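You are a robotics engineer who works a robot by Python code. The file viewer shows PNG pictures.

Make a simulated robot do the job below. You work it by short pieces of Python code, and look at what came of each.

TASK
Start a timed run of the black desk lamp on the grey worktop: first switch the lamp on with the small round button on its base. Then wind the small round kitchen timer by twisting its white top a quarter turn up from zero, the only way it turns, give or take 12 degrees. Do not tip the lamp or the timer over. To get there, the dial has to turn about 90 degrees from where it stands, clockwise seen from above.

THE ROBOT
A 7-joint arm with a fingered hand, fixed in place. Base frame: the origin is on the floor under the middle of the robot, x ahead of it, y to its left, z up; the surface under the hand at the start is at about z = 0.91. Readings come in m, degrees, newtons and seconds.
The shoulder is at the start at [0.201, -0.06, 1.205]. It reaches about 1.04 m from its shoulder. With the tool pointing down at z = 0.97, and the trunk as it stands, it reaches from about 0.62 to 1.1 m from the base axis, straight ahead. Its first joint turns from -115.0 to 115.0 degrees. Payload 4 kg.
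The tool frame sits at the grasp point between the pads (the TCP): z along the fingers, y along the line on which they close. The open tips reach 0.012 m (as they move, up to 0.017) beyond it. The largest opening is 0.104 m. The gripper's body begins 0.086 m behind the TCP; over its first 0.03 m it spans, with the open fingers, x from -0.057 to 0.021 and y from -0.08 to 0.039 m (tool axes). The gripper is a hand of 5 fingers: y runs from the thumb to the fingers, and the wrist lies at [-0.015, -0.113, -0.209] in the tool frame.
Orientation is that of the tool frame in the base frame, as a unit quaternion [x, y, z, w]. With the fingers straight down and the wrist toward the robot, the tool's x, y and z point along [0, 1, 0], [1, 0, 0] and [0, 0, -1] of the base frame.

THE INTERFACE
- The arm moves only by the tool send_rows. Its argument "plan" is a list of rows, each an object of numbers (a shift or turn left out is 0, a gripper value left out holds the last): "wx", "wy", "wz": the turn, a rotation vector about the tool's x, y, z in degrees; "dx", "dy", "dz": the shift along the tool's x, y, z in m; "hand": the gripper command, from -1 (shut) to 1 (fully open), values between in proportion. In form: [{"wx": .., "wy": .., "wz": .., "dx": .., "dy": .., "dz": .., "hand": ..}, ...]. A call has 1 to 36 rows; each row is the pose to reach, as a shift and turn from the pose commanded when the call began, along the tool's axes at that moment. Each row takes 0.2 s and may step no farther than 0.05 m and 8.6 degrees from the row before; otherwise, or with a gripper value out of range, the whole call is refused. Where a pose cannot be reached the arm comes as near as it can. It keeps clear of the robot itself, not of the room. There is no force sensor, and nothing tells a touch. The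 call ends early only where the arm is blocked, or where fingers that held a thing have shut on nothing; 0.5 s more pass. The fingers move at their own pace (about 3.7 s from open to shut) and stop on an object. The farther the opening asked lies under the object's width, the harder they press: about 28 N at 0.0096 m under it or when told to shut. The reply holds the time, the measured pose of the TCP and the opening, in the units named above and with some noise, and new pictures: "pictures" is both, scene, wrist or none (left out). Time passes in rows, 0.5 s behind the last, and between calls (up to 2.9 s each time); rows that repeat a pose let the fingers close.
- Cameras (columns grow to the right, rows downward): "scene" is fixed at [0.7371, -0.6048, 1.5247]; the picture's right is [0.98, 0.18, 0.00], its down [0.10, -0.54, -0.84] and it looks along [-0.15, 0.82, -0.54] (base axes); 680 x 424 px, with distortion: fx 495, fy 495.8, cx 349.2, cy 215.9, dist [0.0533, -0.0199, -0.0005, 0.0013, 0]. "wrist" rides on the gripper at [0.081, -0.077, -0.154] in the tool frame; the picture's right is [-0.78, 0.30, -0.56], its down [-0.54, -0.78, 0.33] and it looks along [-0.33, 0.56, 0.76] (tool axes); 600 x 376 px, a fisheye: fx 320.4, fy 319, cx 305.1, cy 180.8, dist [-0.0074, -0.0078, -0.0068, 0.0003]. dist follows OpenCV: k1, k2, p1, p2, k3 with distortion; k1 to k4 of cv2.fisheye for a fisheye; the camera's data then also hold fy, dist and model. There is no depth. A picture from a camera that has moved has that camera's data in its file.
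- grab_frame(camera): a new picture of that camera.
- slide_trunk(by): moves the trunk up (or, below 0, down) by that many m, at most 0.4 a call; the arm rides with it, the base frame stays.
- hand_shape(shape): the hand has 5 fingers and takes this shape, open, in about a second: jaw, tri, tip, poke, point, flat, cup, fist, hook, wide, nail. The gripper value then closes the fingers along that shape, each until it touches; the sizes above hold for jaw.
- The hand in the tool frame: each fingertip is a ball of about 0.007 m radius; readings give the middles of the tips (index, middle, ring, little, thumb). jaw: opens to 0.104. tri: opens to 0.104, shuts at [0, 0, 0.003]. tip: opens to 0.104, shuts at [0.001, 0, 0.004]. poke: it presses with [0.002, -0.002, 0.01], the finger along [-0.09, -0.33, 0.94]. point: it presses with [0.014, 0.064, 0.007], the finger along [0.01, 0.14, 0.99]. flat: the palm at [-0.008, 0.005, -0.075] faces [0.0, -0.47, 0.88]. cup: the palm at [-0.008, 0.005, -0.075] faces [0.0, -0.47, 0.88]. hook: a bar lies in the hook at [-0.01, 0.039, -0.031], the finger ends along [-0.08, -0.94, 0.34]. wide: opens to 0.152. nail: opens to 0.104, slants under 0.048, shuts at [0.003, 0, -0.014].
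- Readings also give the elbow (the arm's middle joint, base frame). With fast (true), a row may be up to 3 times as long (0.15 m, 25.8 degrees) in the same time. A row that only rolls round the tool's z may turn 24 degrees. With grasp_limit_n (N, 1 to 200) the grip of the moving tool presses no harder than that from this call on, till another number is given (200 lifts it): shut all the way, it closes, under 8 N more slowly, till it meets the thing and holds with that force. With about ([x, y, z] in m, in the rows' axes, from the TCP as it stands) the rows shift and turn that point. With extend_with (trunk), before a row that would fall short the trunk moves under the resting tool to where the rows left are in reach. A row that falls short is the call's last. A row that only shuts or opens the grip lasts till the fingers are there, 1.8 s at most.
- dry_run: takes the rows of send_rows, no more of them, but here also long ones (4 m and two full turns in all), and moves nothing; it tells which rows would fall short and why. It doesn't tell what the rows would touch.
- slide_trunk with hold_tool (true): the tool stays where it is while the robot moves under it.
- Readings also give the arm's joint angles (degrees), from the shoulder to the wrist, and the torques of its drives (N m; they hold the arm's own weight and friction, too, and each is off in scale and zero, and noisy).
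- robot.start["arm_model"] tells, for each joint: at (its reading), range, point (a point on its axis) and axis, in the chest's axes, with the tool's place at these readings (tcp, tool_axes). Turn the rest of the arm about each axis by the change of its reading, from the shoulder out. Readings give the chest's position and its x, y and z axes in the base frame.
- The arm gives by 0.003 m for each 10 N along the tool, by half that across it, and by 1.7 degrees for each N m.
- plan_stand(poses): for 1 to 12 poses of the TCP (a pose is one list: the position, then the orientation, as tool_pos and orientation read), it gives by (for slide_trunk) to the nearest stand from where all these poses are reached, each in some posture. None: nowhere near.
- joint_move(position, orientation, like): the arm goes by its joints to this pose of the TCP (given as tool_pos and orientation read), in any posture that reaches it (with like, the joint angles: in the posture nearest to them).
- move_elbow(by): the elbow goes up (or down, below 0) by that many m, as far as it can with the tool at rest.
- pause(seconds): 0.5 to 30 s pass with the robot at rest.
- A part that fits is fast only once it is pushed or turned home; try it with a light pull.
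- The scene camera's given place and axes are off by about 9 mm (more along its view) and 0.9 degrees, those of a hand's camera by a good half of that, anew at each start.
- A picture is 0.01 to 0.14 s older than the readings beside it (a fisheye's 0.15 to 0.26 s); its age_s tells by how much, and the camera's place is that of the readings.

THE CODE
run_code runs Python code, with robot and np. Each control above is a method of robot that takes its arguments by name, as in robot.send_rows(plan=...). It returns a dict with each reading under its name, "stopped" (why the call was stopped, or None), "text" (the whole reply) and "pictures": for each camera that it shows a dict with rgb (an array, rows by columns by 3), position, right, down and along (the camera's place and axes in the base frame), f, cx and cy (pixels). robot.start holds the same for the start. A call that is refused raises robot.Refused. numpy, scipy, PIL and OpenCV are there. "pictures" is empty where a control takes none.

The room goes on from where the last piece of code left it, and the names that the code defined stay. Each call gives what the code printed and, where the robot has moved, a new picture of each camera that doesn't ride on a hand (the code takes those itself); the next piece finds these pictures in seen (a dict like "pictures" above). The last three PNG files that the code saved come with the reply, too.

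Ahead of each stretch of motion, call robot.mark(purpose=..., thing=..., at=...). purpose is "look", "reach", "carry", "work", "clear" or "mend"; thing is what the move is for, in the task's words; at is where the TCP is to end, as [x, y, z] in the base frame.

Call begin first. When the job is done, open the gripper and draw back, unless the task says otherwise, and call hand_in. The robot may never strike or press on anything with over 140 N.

Request:
begin()

```text
The code runs in /workdir/runs/start0.
time_s: 0.0
tool_pos: [0.401, 0.4612, 1.1124]
orientation: [0.707, 0.707, 0.001, 0.001]
grip_width: 0.1034
shape: jaw
fingertips: [[0.0049, 0.0584, 0.0036], [-0.0119, 0.0585, 0.0039], [-0.0283, 0.0588, 0.0002], [-0.0434, 0.0564, -0.0179], [0.0, -0.059, 0.0013]]
joint angles: [-63.4, 27.9, 21.5, 109.8, -59.9, 56.9, 122.8]
joint torques: [-1.23, -18.92, 1.28, -6.0, -0.67, 0.24, 0.07]
elbow: [0.2924, 0.1549, 1.5612]
trunk travel left (down, up): [-0.74, 0.17]
chest position: [0.2001, 0.0007, 1.2044]
chest axes: [[1.0, -0.0004, -0.0006], [0.0004, 1.0, -0.0006], [0.0006, 0.0006, 1.0]]
at 0 s; pictures: scene
```

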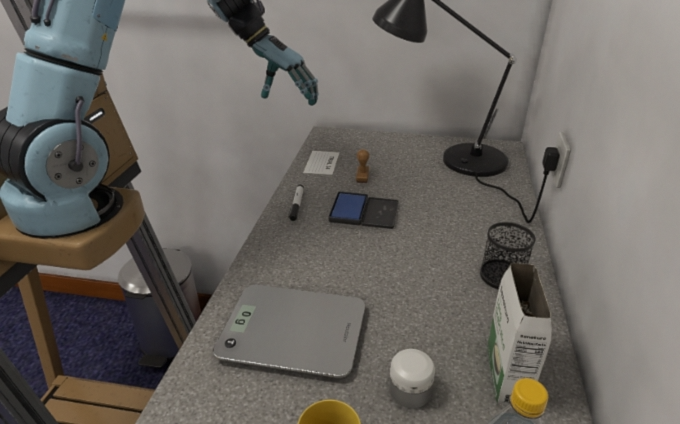

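```python
import numpy as np, cv2, json
from PIL import Image
s=robot.start
for k,v in s.items():
    if k!='pictures': print(k, v)
print(s['pictures'].keys())
sc=robot.grab_frame(camera='scene'); wr=robot.grab_frame(camera='wrist')
for r in (sc,wr):
    for k,v in r['pictures'].items():
        print(k,{a:b for a,b in v.items() if a!='rgb'})
S=sc['pictures']['scene']; W=wr['pictures']['wrist']
Image.fromarray(S['rgb']).resize((1360,848),Image.LANCZOS).save('scene.png')
Image.fromarray(W['rgb']).resize((1200,752),Image.LANCZOS).save('wrist.png')
```

```text
stopped None
text time_s: 0.0
tool_pos: [0.401, 0.4612, 1.1124]
orientation: [0.707, 0.707, 0.001, 0.001]
grip_width: 0.1034
shape: jaw
fingertips: [[0.0049, 0.0584, 0.0036], [-0.0119, 0.0585, 0.0039], [-0.0283, 0.0588, 0.0002], [-0.0434, 0.0564, -0.0179], [0.0, -0.059, 0.0013]]
joint angles: [-63.4, 27.9, 21.5, 109.8, -59.9, 56.9, 122.8]
joint torques: [-1.23, -18.92, 1.28, -6.0, -0.67, 0.24, 0.07]
elbow: [0.2924, 0.1549, 1.5612]
trunk travel left (down, up): [-0.74, 0.17]
chest position: [0.2001, 0.0007, 1.2044]
chest axes: [[1.0, -0.0004, -0.0006], [0.0004, 1.0, -0.0006], [0.0006, 0.0006, 1.0]]
time_s 0.0
tool_pos [0.401, 0.4612, 1.1124]
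orientation [0.707, 0.707, 0.001, 0.001]
grip_width 0.1034
shape jaw
fingertips [[0.0049, 0.0584, 0.0036], [-0.0119, 0.0585, 0.0039], [-0.0283, 0.0588, 0.0002], [-0.0434, 0.0564, -0.0179], [0.0, -0.059, 0.0013]]
joint angles [-63.4, 27.9, 21.5, 109.8, -59.9, 56.9, 122.8]
joint torques [-1.23, -18.92, 1.28, -6.0, -0.67, 0.24, 0.07]
elbow [0.2924, 0.1549, 1.5612]
trunk travel left (down, up) [-0.74, 0.17]
chest position [0.2001, 0.0007, 1.2044]
chest axes [[1.0, -0.0004, -0.0006], [0.0004, 1.0, -0.0006], [0.0006, 0.0006, 1.0]]
arm_model {'at': [-63.44, 27.9, 21.53, 109.84, -59.94, 56.91, 122.85], 'range': [[-112.0, 112.0], [-18.0, 155.0], [-147.0, 147.0], [2.0, 147.0], [-164.0, 164.0], [-115.0, 115.0], [-172.0, 172.0]], 'point': [[-0.0006, -0.0607, -0.0996], [-0.0007, -0.0608, 0.0004], [0.0259, -0.0076, 0.1129], [0.0894, 0.1525, 0.3579], [0.0938, 0.2652, 0.3], [0.0852, 0.4454, 0.1188], [0.1273, 0.4454, 0.0629]], 'axis': [[0.0006, 0.0006, -1.0], [-0.8945, 0.4471, -0.0002], [0.2087, 0.418, 0.8841], [-0.9772, 0.1257, 0.1713], [-0.0336, 0.7045, -0.7089], [-0.671, -0.5416, -0.5064], [0.6022, 0.0003, -0.7984]], 'slides': [False, False, False, False, False, False, False], 'tcp': [0.1987, 0.4605, -0.0904], 'tool_axes': [[0.0006, 1.0, 0.0009], [1.0, -0.0006, 0.0005], [0.0005, 0.0009, -1.0]]}
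dict_keys(['scene', 'wrist'])
scene {'position': array([ 0.7371, -0.6048,  1.5247]), 'right': array([0.9831, 0.1829, 0.    ]), 'down': array([ 0.0996, -0.5351, -0.8389]), 'along': array([-0.1535,  0.8247, -0.5443]), 'f': 495.0, 'cx': 349.2, 'cy': 215.9, 'fy': 495.8, 'dist': array([ 0.0533, -0.0199, -0.0005,  0.0013,  0.    ]), 'model': 'radial', 'age_s': 0.045}
wrist {'position': array([0.3242, 0.5419, 1.2667]), 'right': array([ 0.2955, -0.777 ,  0.5558]), 'down': array([-0.7777, -0.5336, -0.3324]), 'along': array([ 0.5548, -0.334 , -0.762 ]), 'f': 320.4, 'cx': 305.1, 'cy': 180.8, 'fy': 319.0, 'dist': array([-0.0074, -0.0078, -0.0068,  0.0003]), 'model': 'fisheye', 'age_s': 0.21}
at 0 s; pictures: scene.png, wrist.png
```

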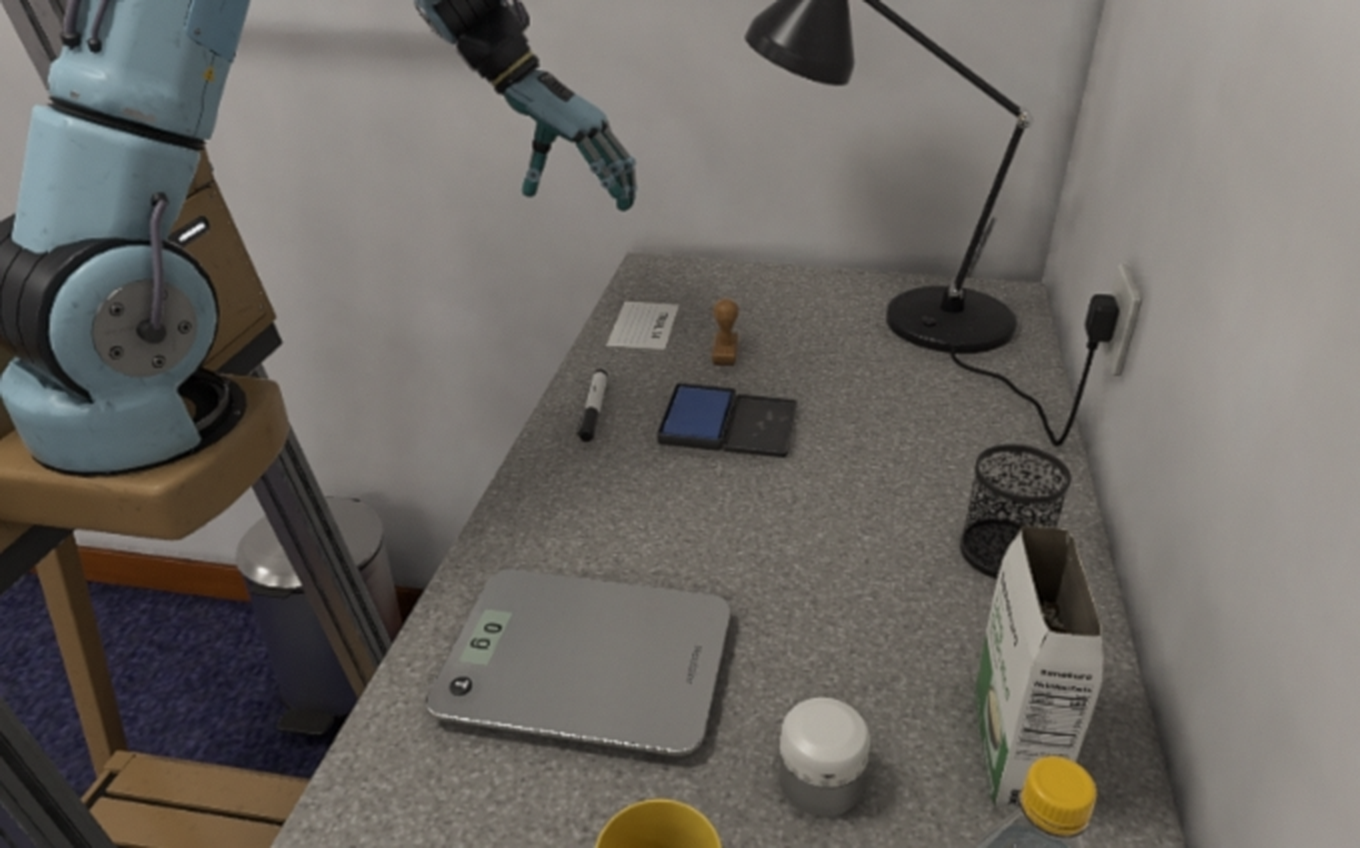

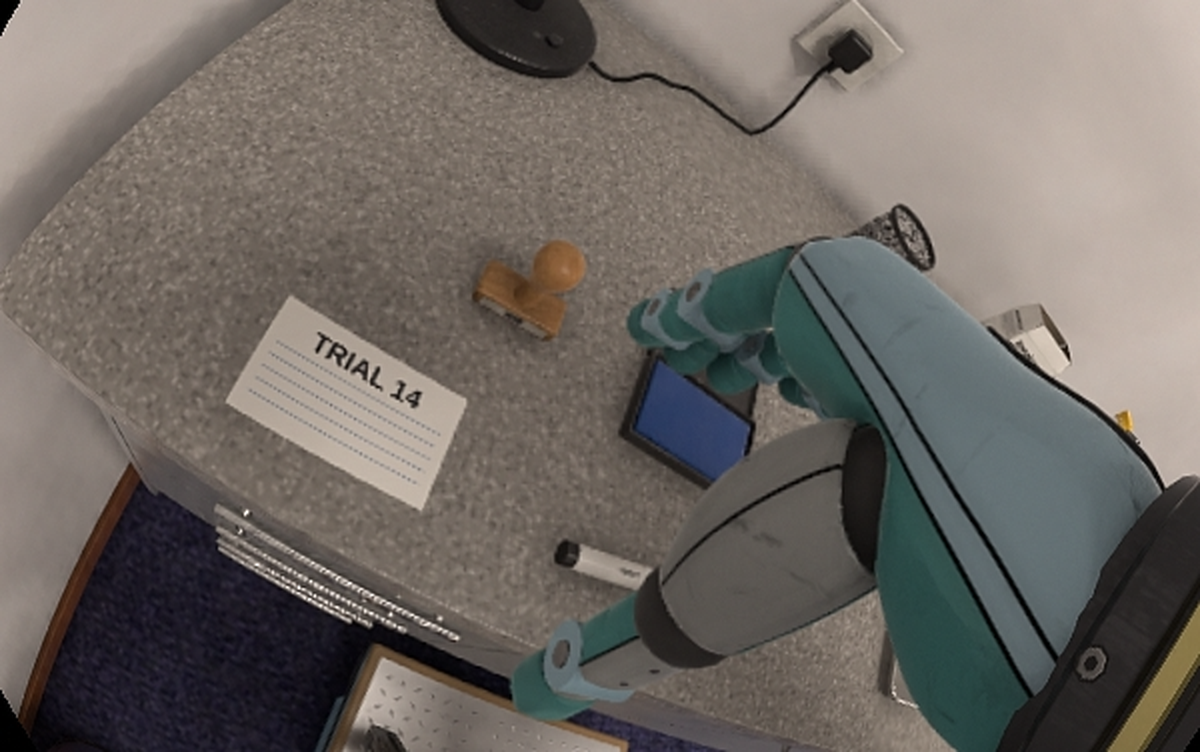

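```python
from scipy.spatial.transform import Rotation as Rot
def avg(cam,n=8):
    ps=[robot.grab_frame(camera=cam)['pictures'][cam] for _ in range(n)]
    P=dict(ps[-1]); P['rgb']=np.mean([p['rgb'].astype(float) for p in ps],0)
    for k in ('position','right','down','along'): P[k]=np.mean([p[k] for p in ps],0)
    return P
def Kof(P): return np.array([[P['f'],0,P['cx']],[0,P['fy'],P['cy']],[0,0,1.]])
def Rof(P): return np.array([P['right'],P['down'],P['along']]).T
def ray(P,u,v):
    pt=np.array([[[u,v]]],float)
    if P['model']=='fisheye': q=cv2.fisheye.undistortPoints(pt,Kof(P),np.array(P['dist'],float))[0,0]
    else: q=cv2.undistortPoints(pt,Kof(P),np.array(P['dist'],float))[0,0]
    d=Rof(P)@np.array([q[0],q[1],1]); return d/np.linalg.norm(d)
def proj(P,X):
    X=np.atleast_2d(np.array(X,float)); C=(X-P['position'])@Rof(P)
    if P['model']=='fisheye': return cv2.fisheye.projectPoints(C[:,None,:],np.zeros(3),np.zeros(3),Kof(P),np.array(P['dist'],float))[0][:,0]
    return cv2.projectPoints(C,np.zeros(3),np.zeros(3),Kof(P),np.array(P['dist'],float))[0][:,0]
def onz(P,u,v,z):
    d=ray(P,u,v); return P['position']+d*(z-P['position'][2])/d[2]
def tri(obs):
    A=np.zeros((3,3));b=np.zeros(3)
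    for P,u,v in obs:
        d=ray(P,u,v);M=np.eye(3)-np.outer(d,d);A+=M;b+=M@P['position']
    X=np.linalg.solve(A,b)
    return X,[float(np.linalg.norm(np.cross(X-P['position'],ray(P,u,v)))) for P,u,v in obs]
def crop(P,x0,y0,x1,y1,k,name,gamma=1.0,gain=1.0):
    im=np.clip(255*gain*(P['rgb'][y0:y1,x0:x1]/255.)**gamma,0,255).astype(np.uint8)
    im=cv2.resize(im,None,fx=k,fy=k,interpolation=cv2.INTER_CUBIC)
    st=10 if k>=6 else 20
    for x in range((x0//st+1)*st,x1,st):
        X=int((x-x0+.5)*k); cv2.line(im,(X,0),(X,8),(255,255,0),1); cv2.putText(im,str(x),(X-12,20),0,.4,(255,255,0),1)
    for y in range((y0//st+1)*st,y1,st):
        Y=int((y-y0+.5)*k); cv2.line(im,(0,Y),(8,Y),(255,255,0),1); cv2.putText(im,str(y),(10,Y+4),0,.4,(255,255,0),1)
    Image.fromarray(im).save(name); return im
S0=avg('scene');W0=avg('wrist')
crop(S0,430,120,530,190,10,'a.png',0.55)
crop(W0,205,0,315,60,10,'b.png',0.55)
crop(S0,370,335,455,420,10,'c.png')
print(robot.grab_frame(camera='scene')['text'])
```

```text
taken
at 0 s; pictures: a.png, b.png, c.png
```

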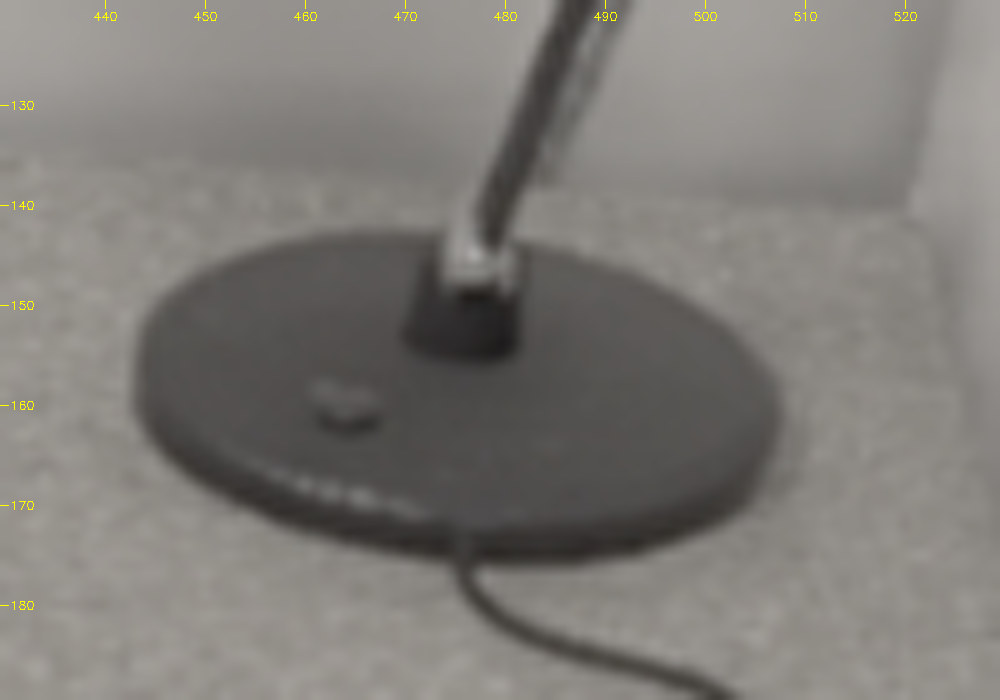

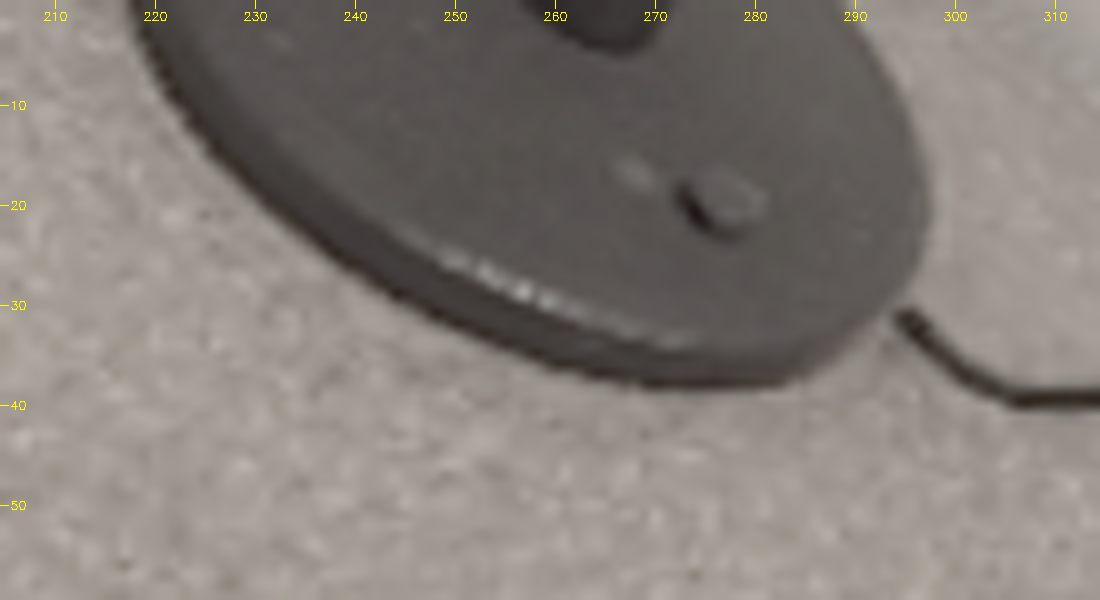

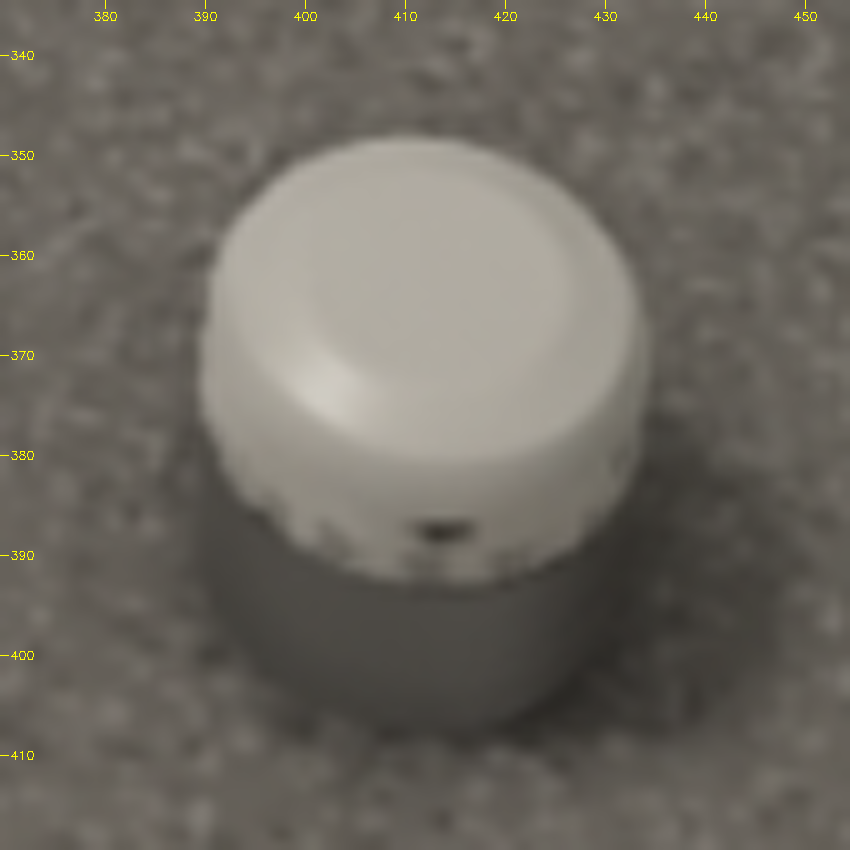

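```python
print('button',tri([(S0,464.3,159.4),(W0,277.3,19.5)]))
crop(S0,280,135,410,235,9,'a.png',0.8)
crop(W0,100,105,390,305,4,'b.png',0.8)
crop(S0,235,20,335,115,9,'c.png',0.8)
Rt=Rot.from_quat(s['orientation']).as_matrix()
tips=np.array(s['tool_pos'])+np.array(s['fingertips'])@Rt.T
print(proj(S0,tips));print(proj(W0,tips))
```

```text
button (array([0.8129945 , 0.5631113 , 0.95310501]), [0.0064719787890970765, 0.006471978789097001])
[[316.00235907 107.16451239]
 [314.30829628 109.9080544 ]
 [312.62435789 110.96418493]
 [309.55616721 105.52627532]
 [266.73886135 103.66695815]]
[[321.3151818  163.07806396]
 [339.06835975 176.18403916]
 [359.05346868 186.32073701]
 [390.70896801 192.09300142]
 [269.97100697 333.01405841]]
at 0 s; pictures: a.png, b.png, c.png
```

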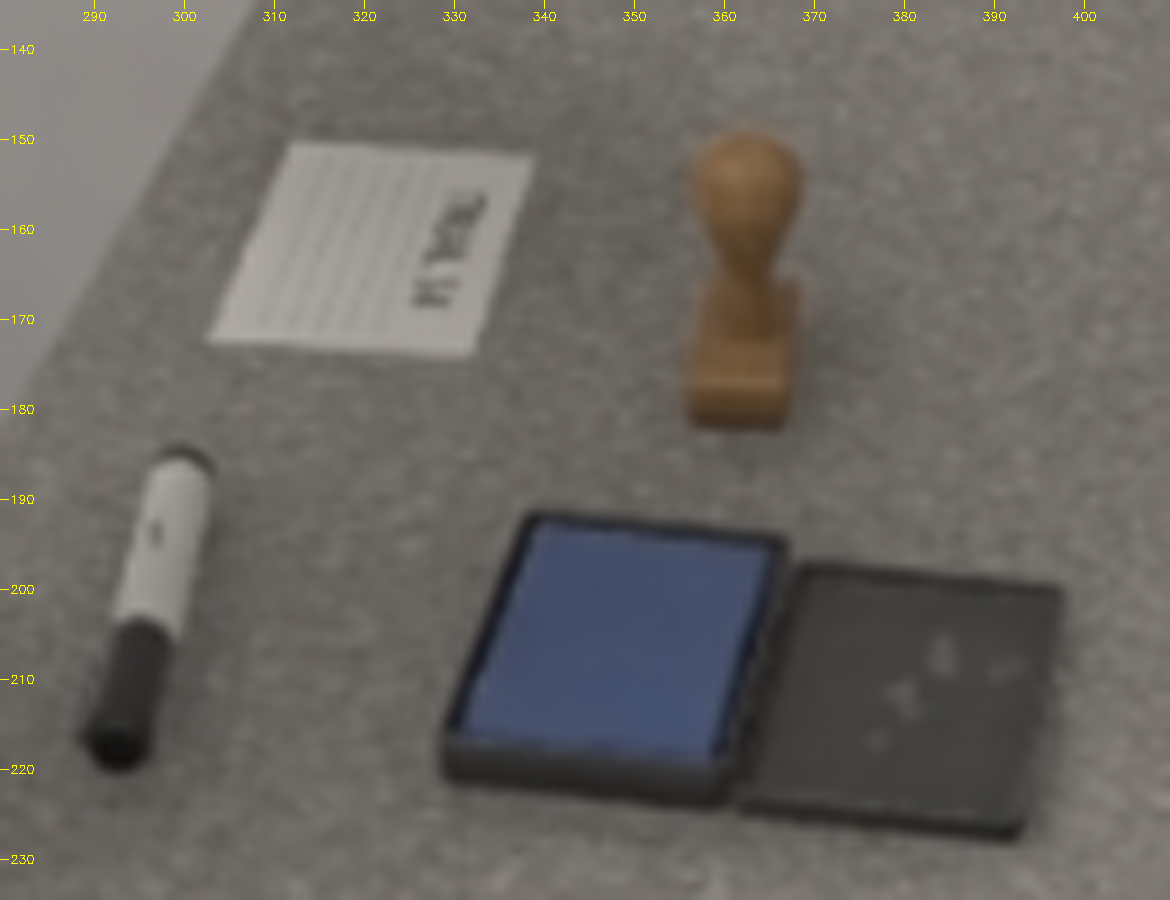

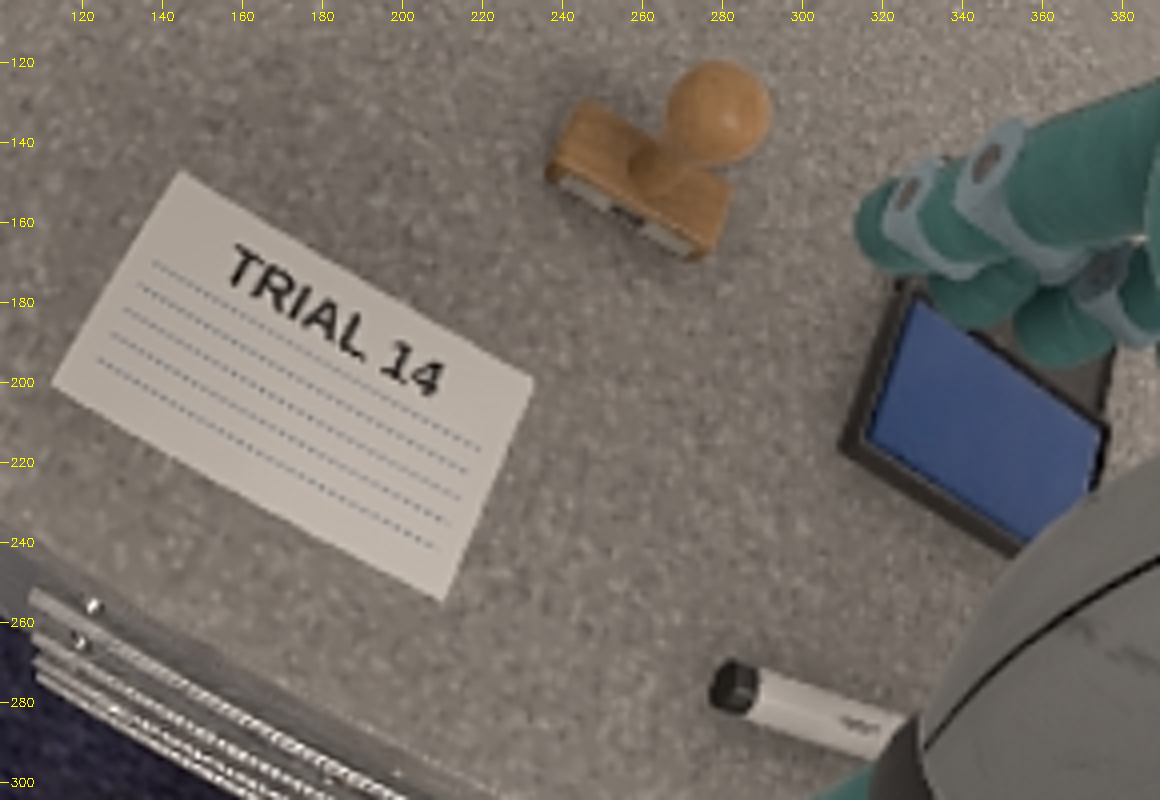

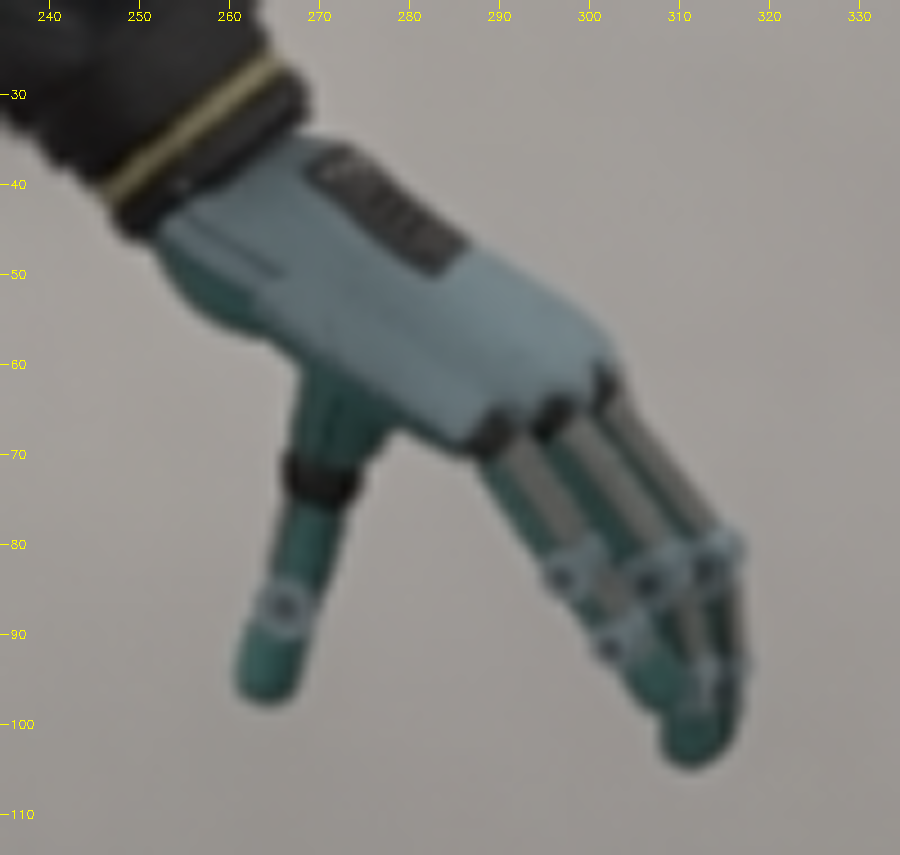

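```python
crop(W0,240,295,340,375,10,'a.png',0.7)
crop(W0,300,125,420,215,10,'b.png',0.7)
crop(W0,280,0,470,140,6,'c.png',0.7)
```

```text
at 0 s; pictures: a.png, b.png, c.png
```

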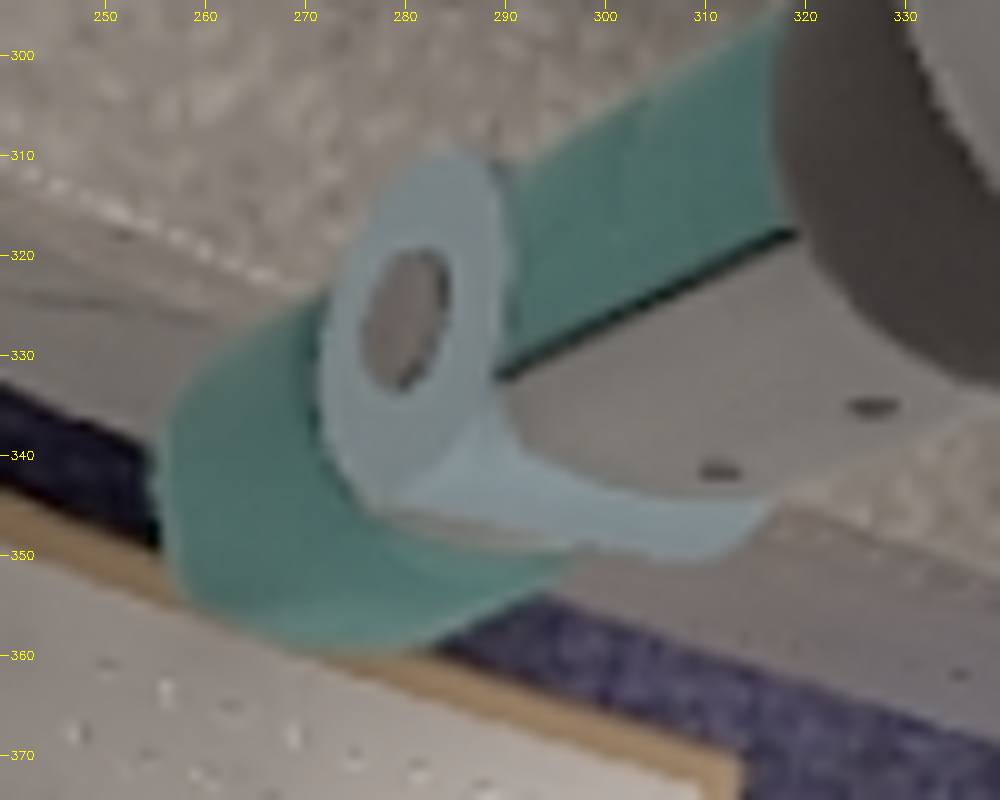

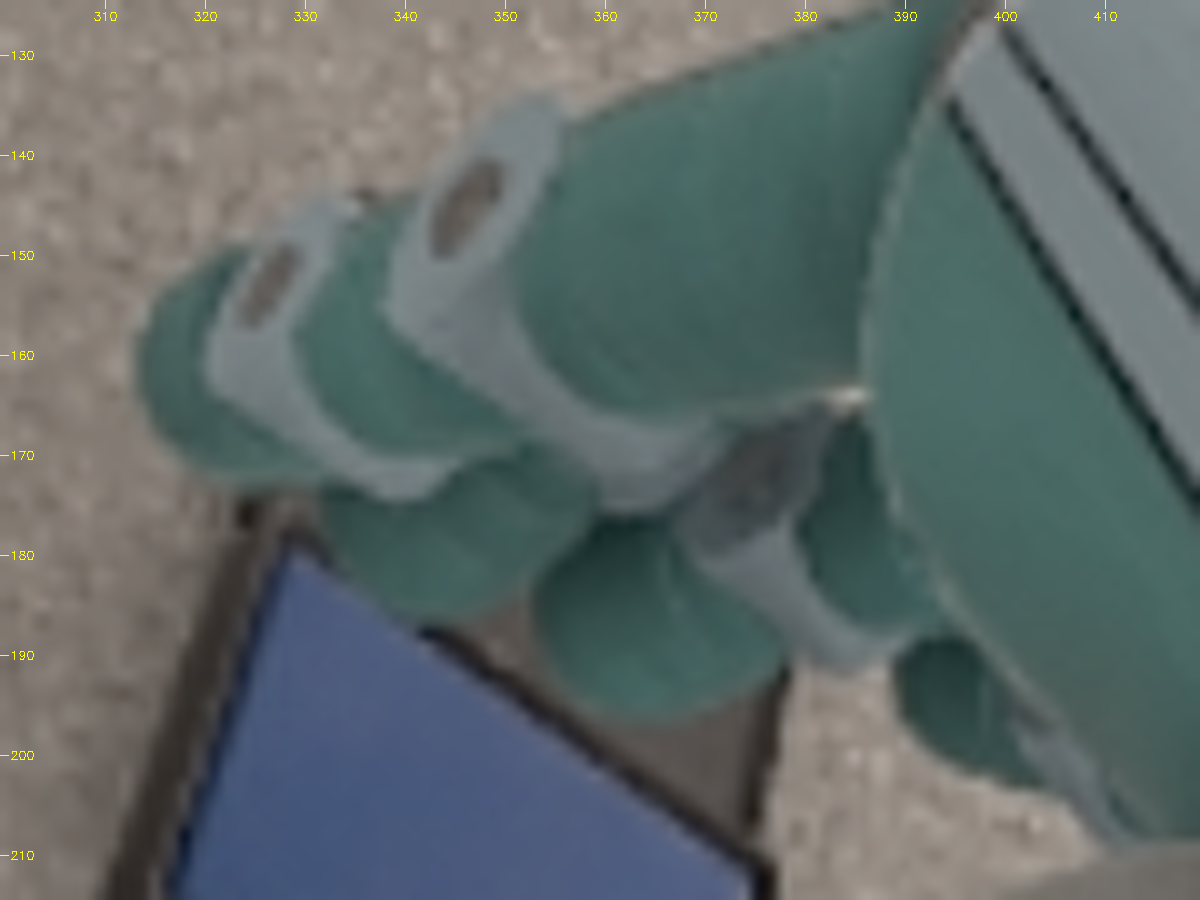

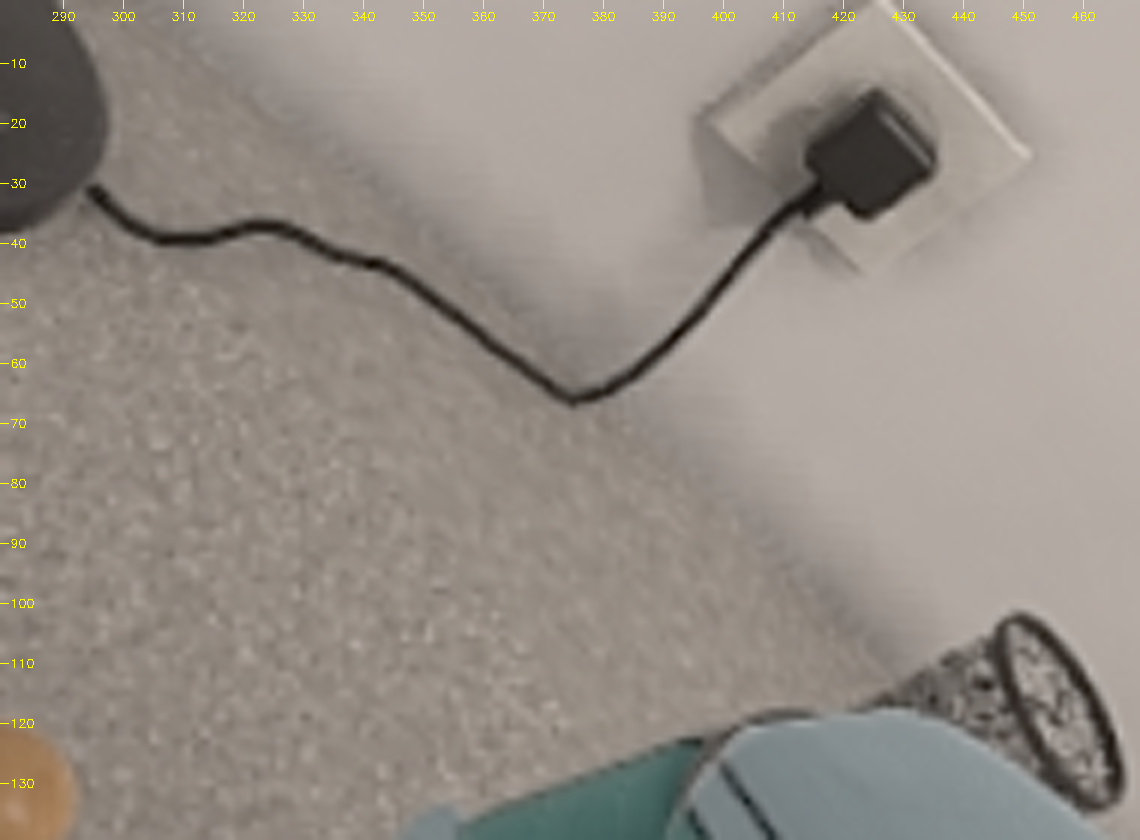

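```python
crop(S0,460,120,590,240,8,'a.png',0.7)
crop(S0,360,0,540,180,5,'b.png',0.6)
crop(S0,280,200,600,424,4,'c.png',0.8)
```

```text
at 0 s; pictures: a.png, b.png, c.png
```

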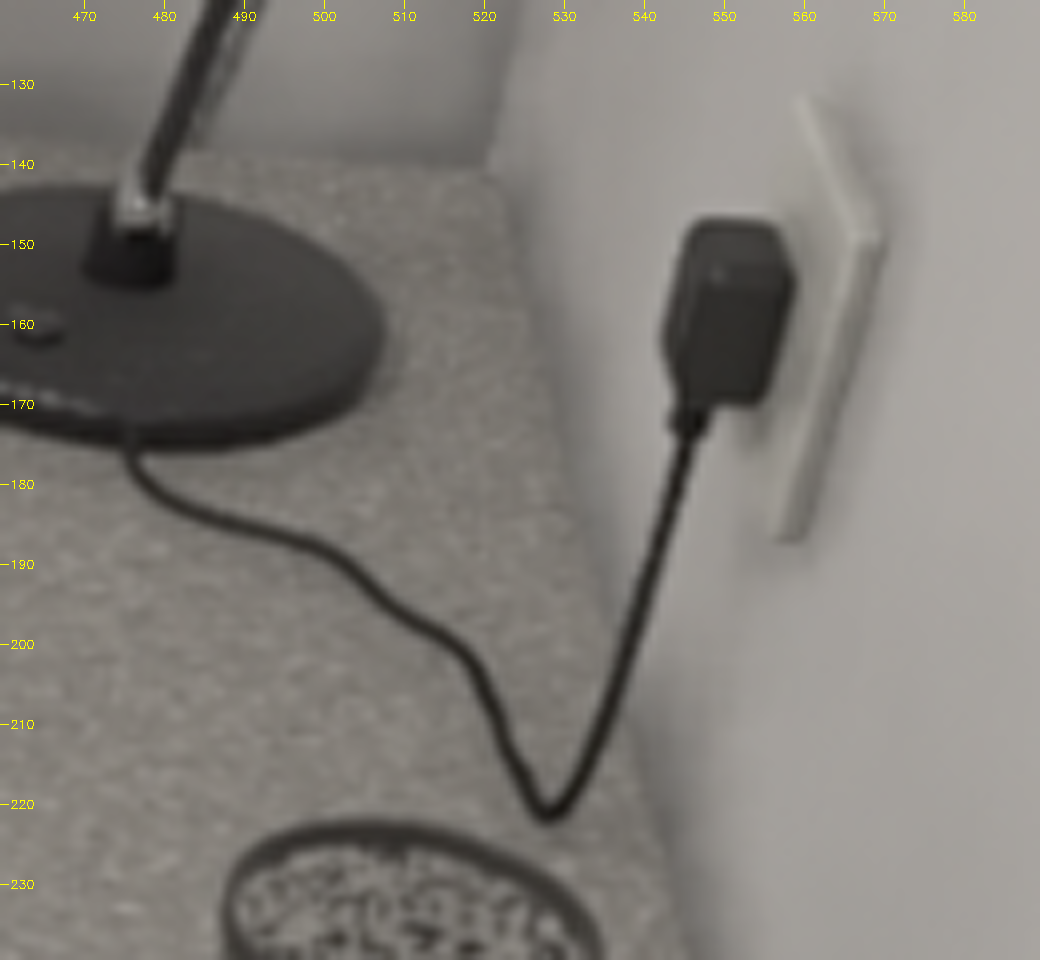

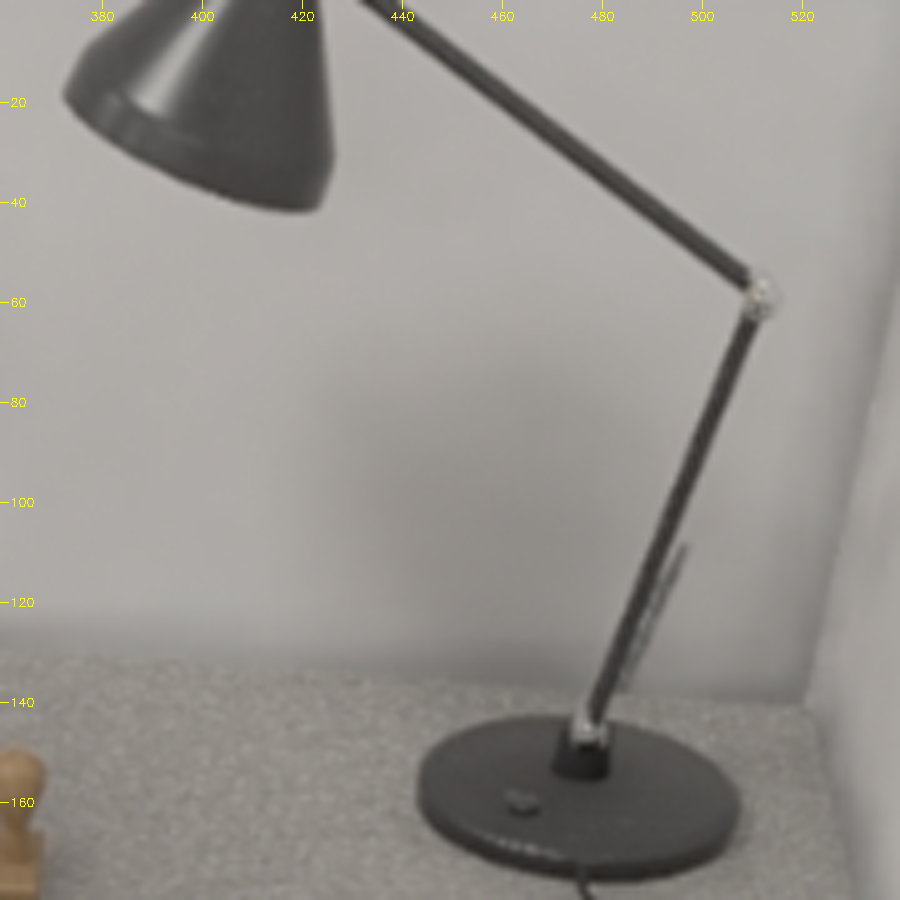

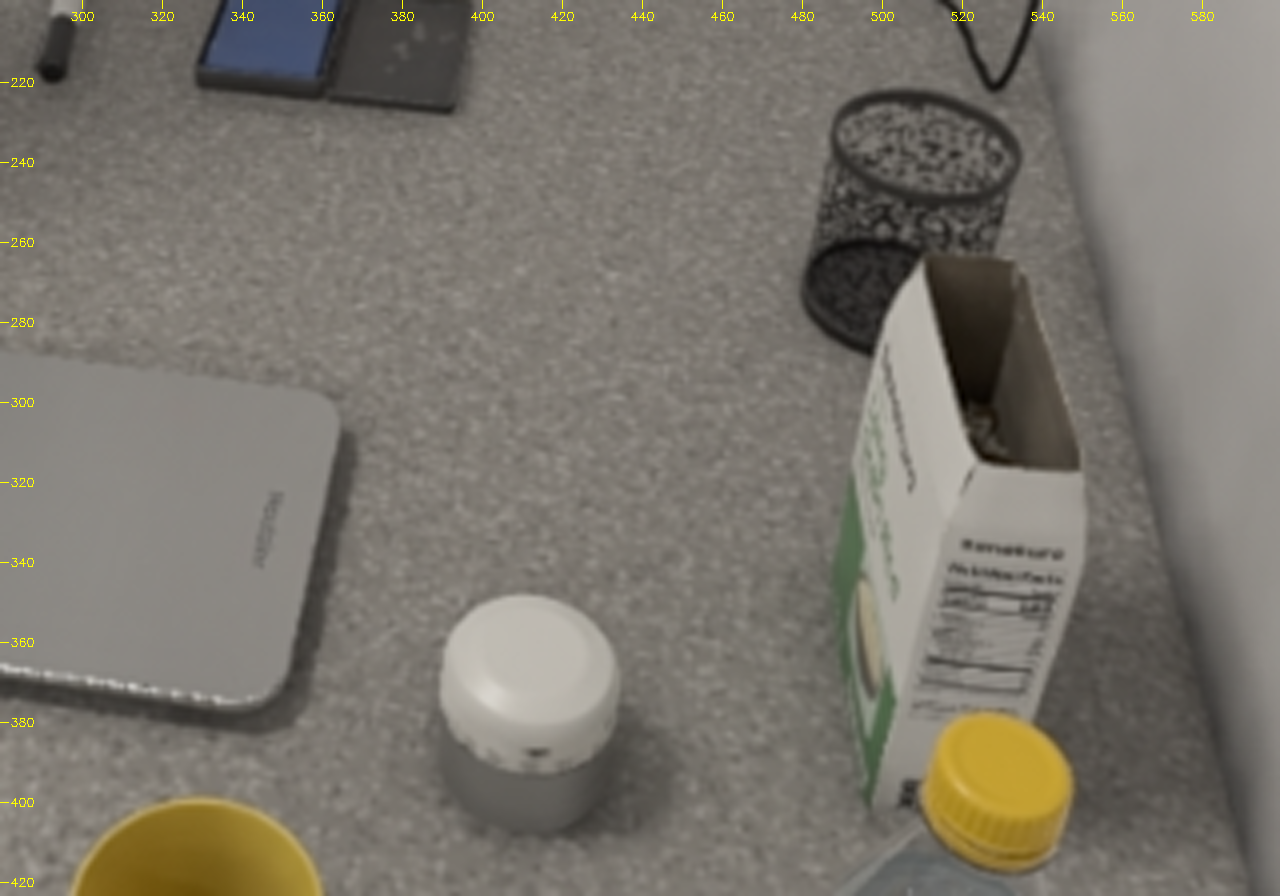

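```python
from scipy.optimize import least_squares
def corr(P,x):
    Q=dict(P); R=Rof(P); U,_,Vt=np.linalg.svd(R); R=U@Vt
    Q['position']=P['position']+R@x[:3]; R2=R@Rot.from_rotvec(x[3:6]).as_matrix()
    Q['right'],Q['down'],Q['along']=R2.T; return Q
views={'S':S0,'W0':W0}
known=[('S',tips[4],(264.2,94.6),.7),('S',tips[2],(311.2,101.4),.7),('S',tips[3],(307.7,95.8),1)]
for t,uv in zip(tips,[(324.7,161.0),(343.0,175.2),(364.3,185.5),(399.5,192.3),(272.5,343.0)]): known.append(('W0',t,uv,1.3))
pts={'A':[('S',311.8,150.2),('W0',112.2,200.3)],'B':[('S',339.3,151.8),('W0',144.5,147.0)],'C':[('S',332,174.2),('W0',233.2,199.5)],'D':[('S',302.3,172.5),('W0',210.3,255)],
'ball':[('S',362.6,155),('W0',279.2,132.6)],'i1':[('S',339,192.8),('W0',316.3,213.8)],'i2':[('S',365,195.2),('W0',328.5,179.3)],'i3':[('S',358.3,219),('W0',375,213)],
'kink':[('S',528,221.3),('W0',375,66)],'so1':[('S',567,149),('W0',451,25.3)],'so2':[('S',557,187),('W0',424,46)],'cup':[('S',511,235.7),('W0',456,118)],'btn':[('S',464.3,159.4),('W0',277.3,19.5)]}
def BA(verbose=True):
    names=list(pts); X0=np.concatenate([tri([(views[v],u,w) for v,u,w in pts[n]])[0] for n in names])
    def res(x):
        V={k:corr(P,x[:6] if k[0]=='S' else x[6:12]) for k,P in views.items()}
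        X=dict(zip(names,x[13:].reshape(-1,3))); r=[]
        r+=list(x[:3]/[.007,.007,.014])+list(x[3:6]/np.radians(.7))+list(x[6:9]/[.004,.004,.009])+list(x[9:12]/np.radians(.45))
        for v,t,uv,sg in known: r+=list((proj(V[v],t)[0]-uv)/sg)
        for n in names:
            for v,u,w in pts[n]: r+=list((proj(V[v],X[n])[0]-(u,w))/.7)
        for n in 'ABCD': r.append((X[n][2]-x[12])/.0005)
        r.append((X['kink'][2]-x[12]-.003)/.003); r.append((x[12]-.91)/.005)
        r+=[(X['i1'][2]-X['i2'][2])/.001,(X['i3'][2]-X['i2'][2])/.001]
        r+=list((X['so1']-X['so2'])[:2]/.002)
        return np.array(r)
    o=least_squares(res,np.r_[np.zeros(12),.91,X0],x_scale=.01)
    x=o.x; sd=np.sqrt(np.diag(np.linalg.inv(o.jac.T@o.jac)))
    X=dict(zip(names,x[13:].reshape(-1,3)))
    if verbose:
        print('cost',o.cost,len(o.fun)-len(x),'max',np.abs(o.fun).max(),np.abs(o.fun).argmax()); print(x[:3],np.degrees(x[3:6]),x[6:9],np.degrees(x[9:12]),x[12])
        for i,n in enumerate(names): print(n,X[n],sd[13+3*i:16+3*i])
    return x[:6],x[6:12],x[12],X
np.set_printoptions(precision=4,suppress=True)
xs,xw,zt,X=BA()
Sc=corr(S0,xs)
print('base centre',onz(Sc,475,157,zt+.018),'post',onz(Sc,475.7,153,zt+.02))
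for z in (.95,.96,.97,.98): print('timer top',onz(Sc,412,362.5,z))
print('timer bottom front',onz(Sc,412,408,zt))
```

```text
cost 5.399829817414997 38 max 1.2779902835098504 8
[-0.0036  0.0034  0.0077] [-0.8081  0.2887  0.3334] [-0.0021  0.0006  0.0115] [0.0395 0.003  0.0057] 0.9124657040505891
A [0.4164 0.5883 0.9125] [0.0014 0.0018 0.0022]
B [0.4909 0.592  0.9125] [0.0017 0.0019 0.0022]
C [0.4967 0.4681 0.9124] [0.0016 0.0016 0.0022]
D [0.4219 0.4639 0.9124] [0.0014 0.0015 0.0022]
ball [0.5739 0.4683 0.9721] [0.002  0.0015 0.0021]
i1 [0.5362 0.3616 0.9251] [0.0019 0.002  0.0021]
i2 [0.5968 0.3607 0.9251] [0.0022 0.0021 0.0021]
i3 [0.5967 0.2623 0.925 ] [0.0023 0.0027 0.0021]
kink [0.9527 0.3301 0.9155] [0.005  0.0035 0.0031]
so1 [0.9799 0.2903 1.1068] [0.0051 0.0034 0.0026]
so2 [0.9799 0.2892 1.0265] [0.0051 0.0034 0.0029]
cup [0.8868 0.1451 1.0018] [0.0044 0.004  0.0028]
btn [0.8205 0.5588 0.935 ] [0.0042 0.0026 0.0031]
base centre [0.8486 0.5868 0.9305] post [0.8506 0.6062 0.9325]
timer top [ 0.7364 -0.1196  0.95  ]
timer top [ 0.7364 -0.1281  0.96  ]
timer top [ 0.7363 -0.1366  0.97  ]
timer top [ 0.7362 -0.1451  0.98  ]
timer bottom front [ 0.742  -0.166   0.9125]
at 0 s; pictures: none, as the robot has not moved
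```

```python
btn=X['btn'].copy()
robot.mark(purpose='reach',thing='small round button on the lamp base',at=[float(btn[0]),float(btn[1]),float(btn[2]+.02)])
r=robot.hand_shape(shape='poke'); print(r['text'])
R0=np.array([[0,1,0],[1,0,0],[0,0,-1.]]).T
def ori(yaw,pitch=0): return Rot.from_euler('z',yaw,degrees=True)*Rot.from_euler('y',-pitch,degrees=True)*Rot.from_matrix(R0)
cmd=[np.array(s['tool_pos']),Rot.from_quat(s['orientation'])]
def rows_of(poses):
    out=[]
    for q in poses:
        d=cmd[1].inv().apply(q[0]-cmd[0]); w=(cmd[1].inv()*q[1]).as_rotvec(degrees=True)
        row=dict(dx=float(d[0]),dy=float(d[1]),dz=float(d[2]),wx=float(w[0]),wy=float(w[1]),wz=float(w[2]))
        if len(q)>2 and q[2] is not None: row['hand']=float(q[2])
        out.append(row)
    return out
def go(poses,**kw):
    r=robot.send_rows(plan=rows_of(poses),**kw)
    if r['stopped']: print('STOPPED',r['stopped']); cmd[:]=[np.array(r['tool_pos']),Rot.from_quat(r['orientation'])]
    else: cmd[:]=[np.array(poses[-1][0]),poses[-1][1]]
    print(r['text']); return r
r1=r
S1=avg('scene');W1=avg('wrist')
crop(S1,235,20,335,115,9,'a.png',0.8); crop(W1,0,0,600,376,2,'b.png',0.8)
t1=np.array(r['tool_pos'])+Rot.from_quat(r['orientation']).apply(r['fingertips'])
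print(proj(corr(S1,xs),t1),proj(corr(W1,xw),t1))
print(robot.dry_run(plan=rows_of([(btn+[0,0,.05],ori(60,25)),(btn,ori(60,25))]))['text'])
```

```text
time_s: 1.6
tool_pos: [0.4005, 0.4609, 1.1125]
orientation: [0.707, 0.708, -0.001, 0.001]
grip_width: 0.0002
shape: poke
fingertips: [[0.0008, 0.0069, 0.0052], [-0.0088, -0.0044, -0.0444], [-0.0249, -0.0068, -0.0512], [-0.0392, -0.0079, -0.057], [0.012, 0.0022, -0.0378]]
joint angles: [-63.4, 27.8, 21.6, 109.9, -59.9, 56.9, 122.8]
joint torques: [-1.12, -19.39, 1.06, -6.03, -0.61, 0.23, 0.02]
elbow: [0.2924, 0.1549, 1.5612]
trunk travel left (down, up): [-0.74, 0.17]
chest position: [0.2001, 0.0008, 1.2044]
chest axes: [[1.0, 0.0, -0.0006], [0.0, 1.0, -0.0006], [0.0006, 0.0006, 1.0]]
[[291.6683  97.6313]
 [284.104   77.2478]
 [280.7564  76.4435]
 [278.1637  75.8454]
 [289.7013  77.384 ]] [[305.6056 232.6399]
 [374.9233 240.4507]
 [407.0605 256.756 ]
 [433.5458 268.2475]
 [336.0575 210.2513]]
every row is in reach
fingertips at the last pose, as now bent (base frame): [[0.822, 0.566, 0.933], [0.816, 0.534, 0.974], [0.827, 0.522, 0.979], [0.836, 0.512, 0.983], [0.802, 0.551, 0.97]]
at 2 s; pictures: scene, a.png, b.png
```

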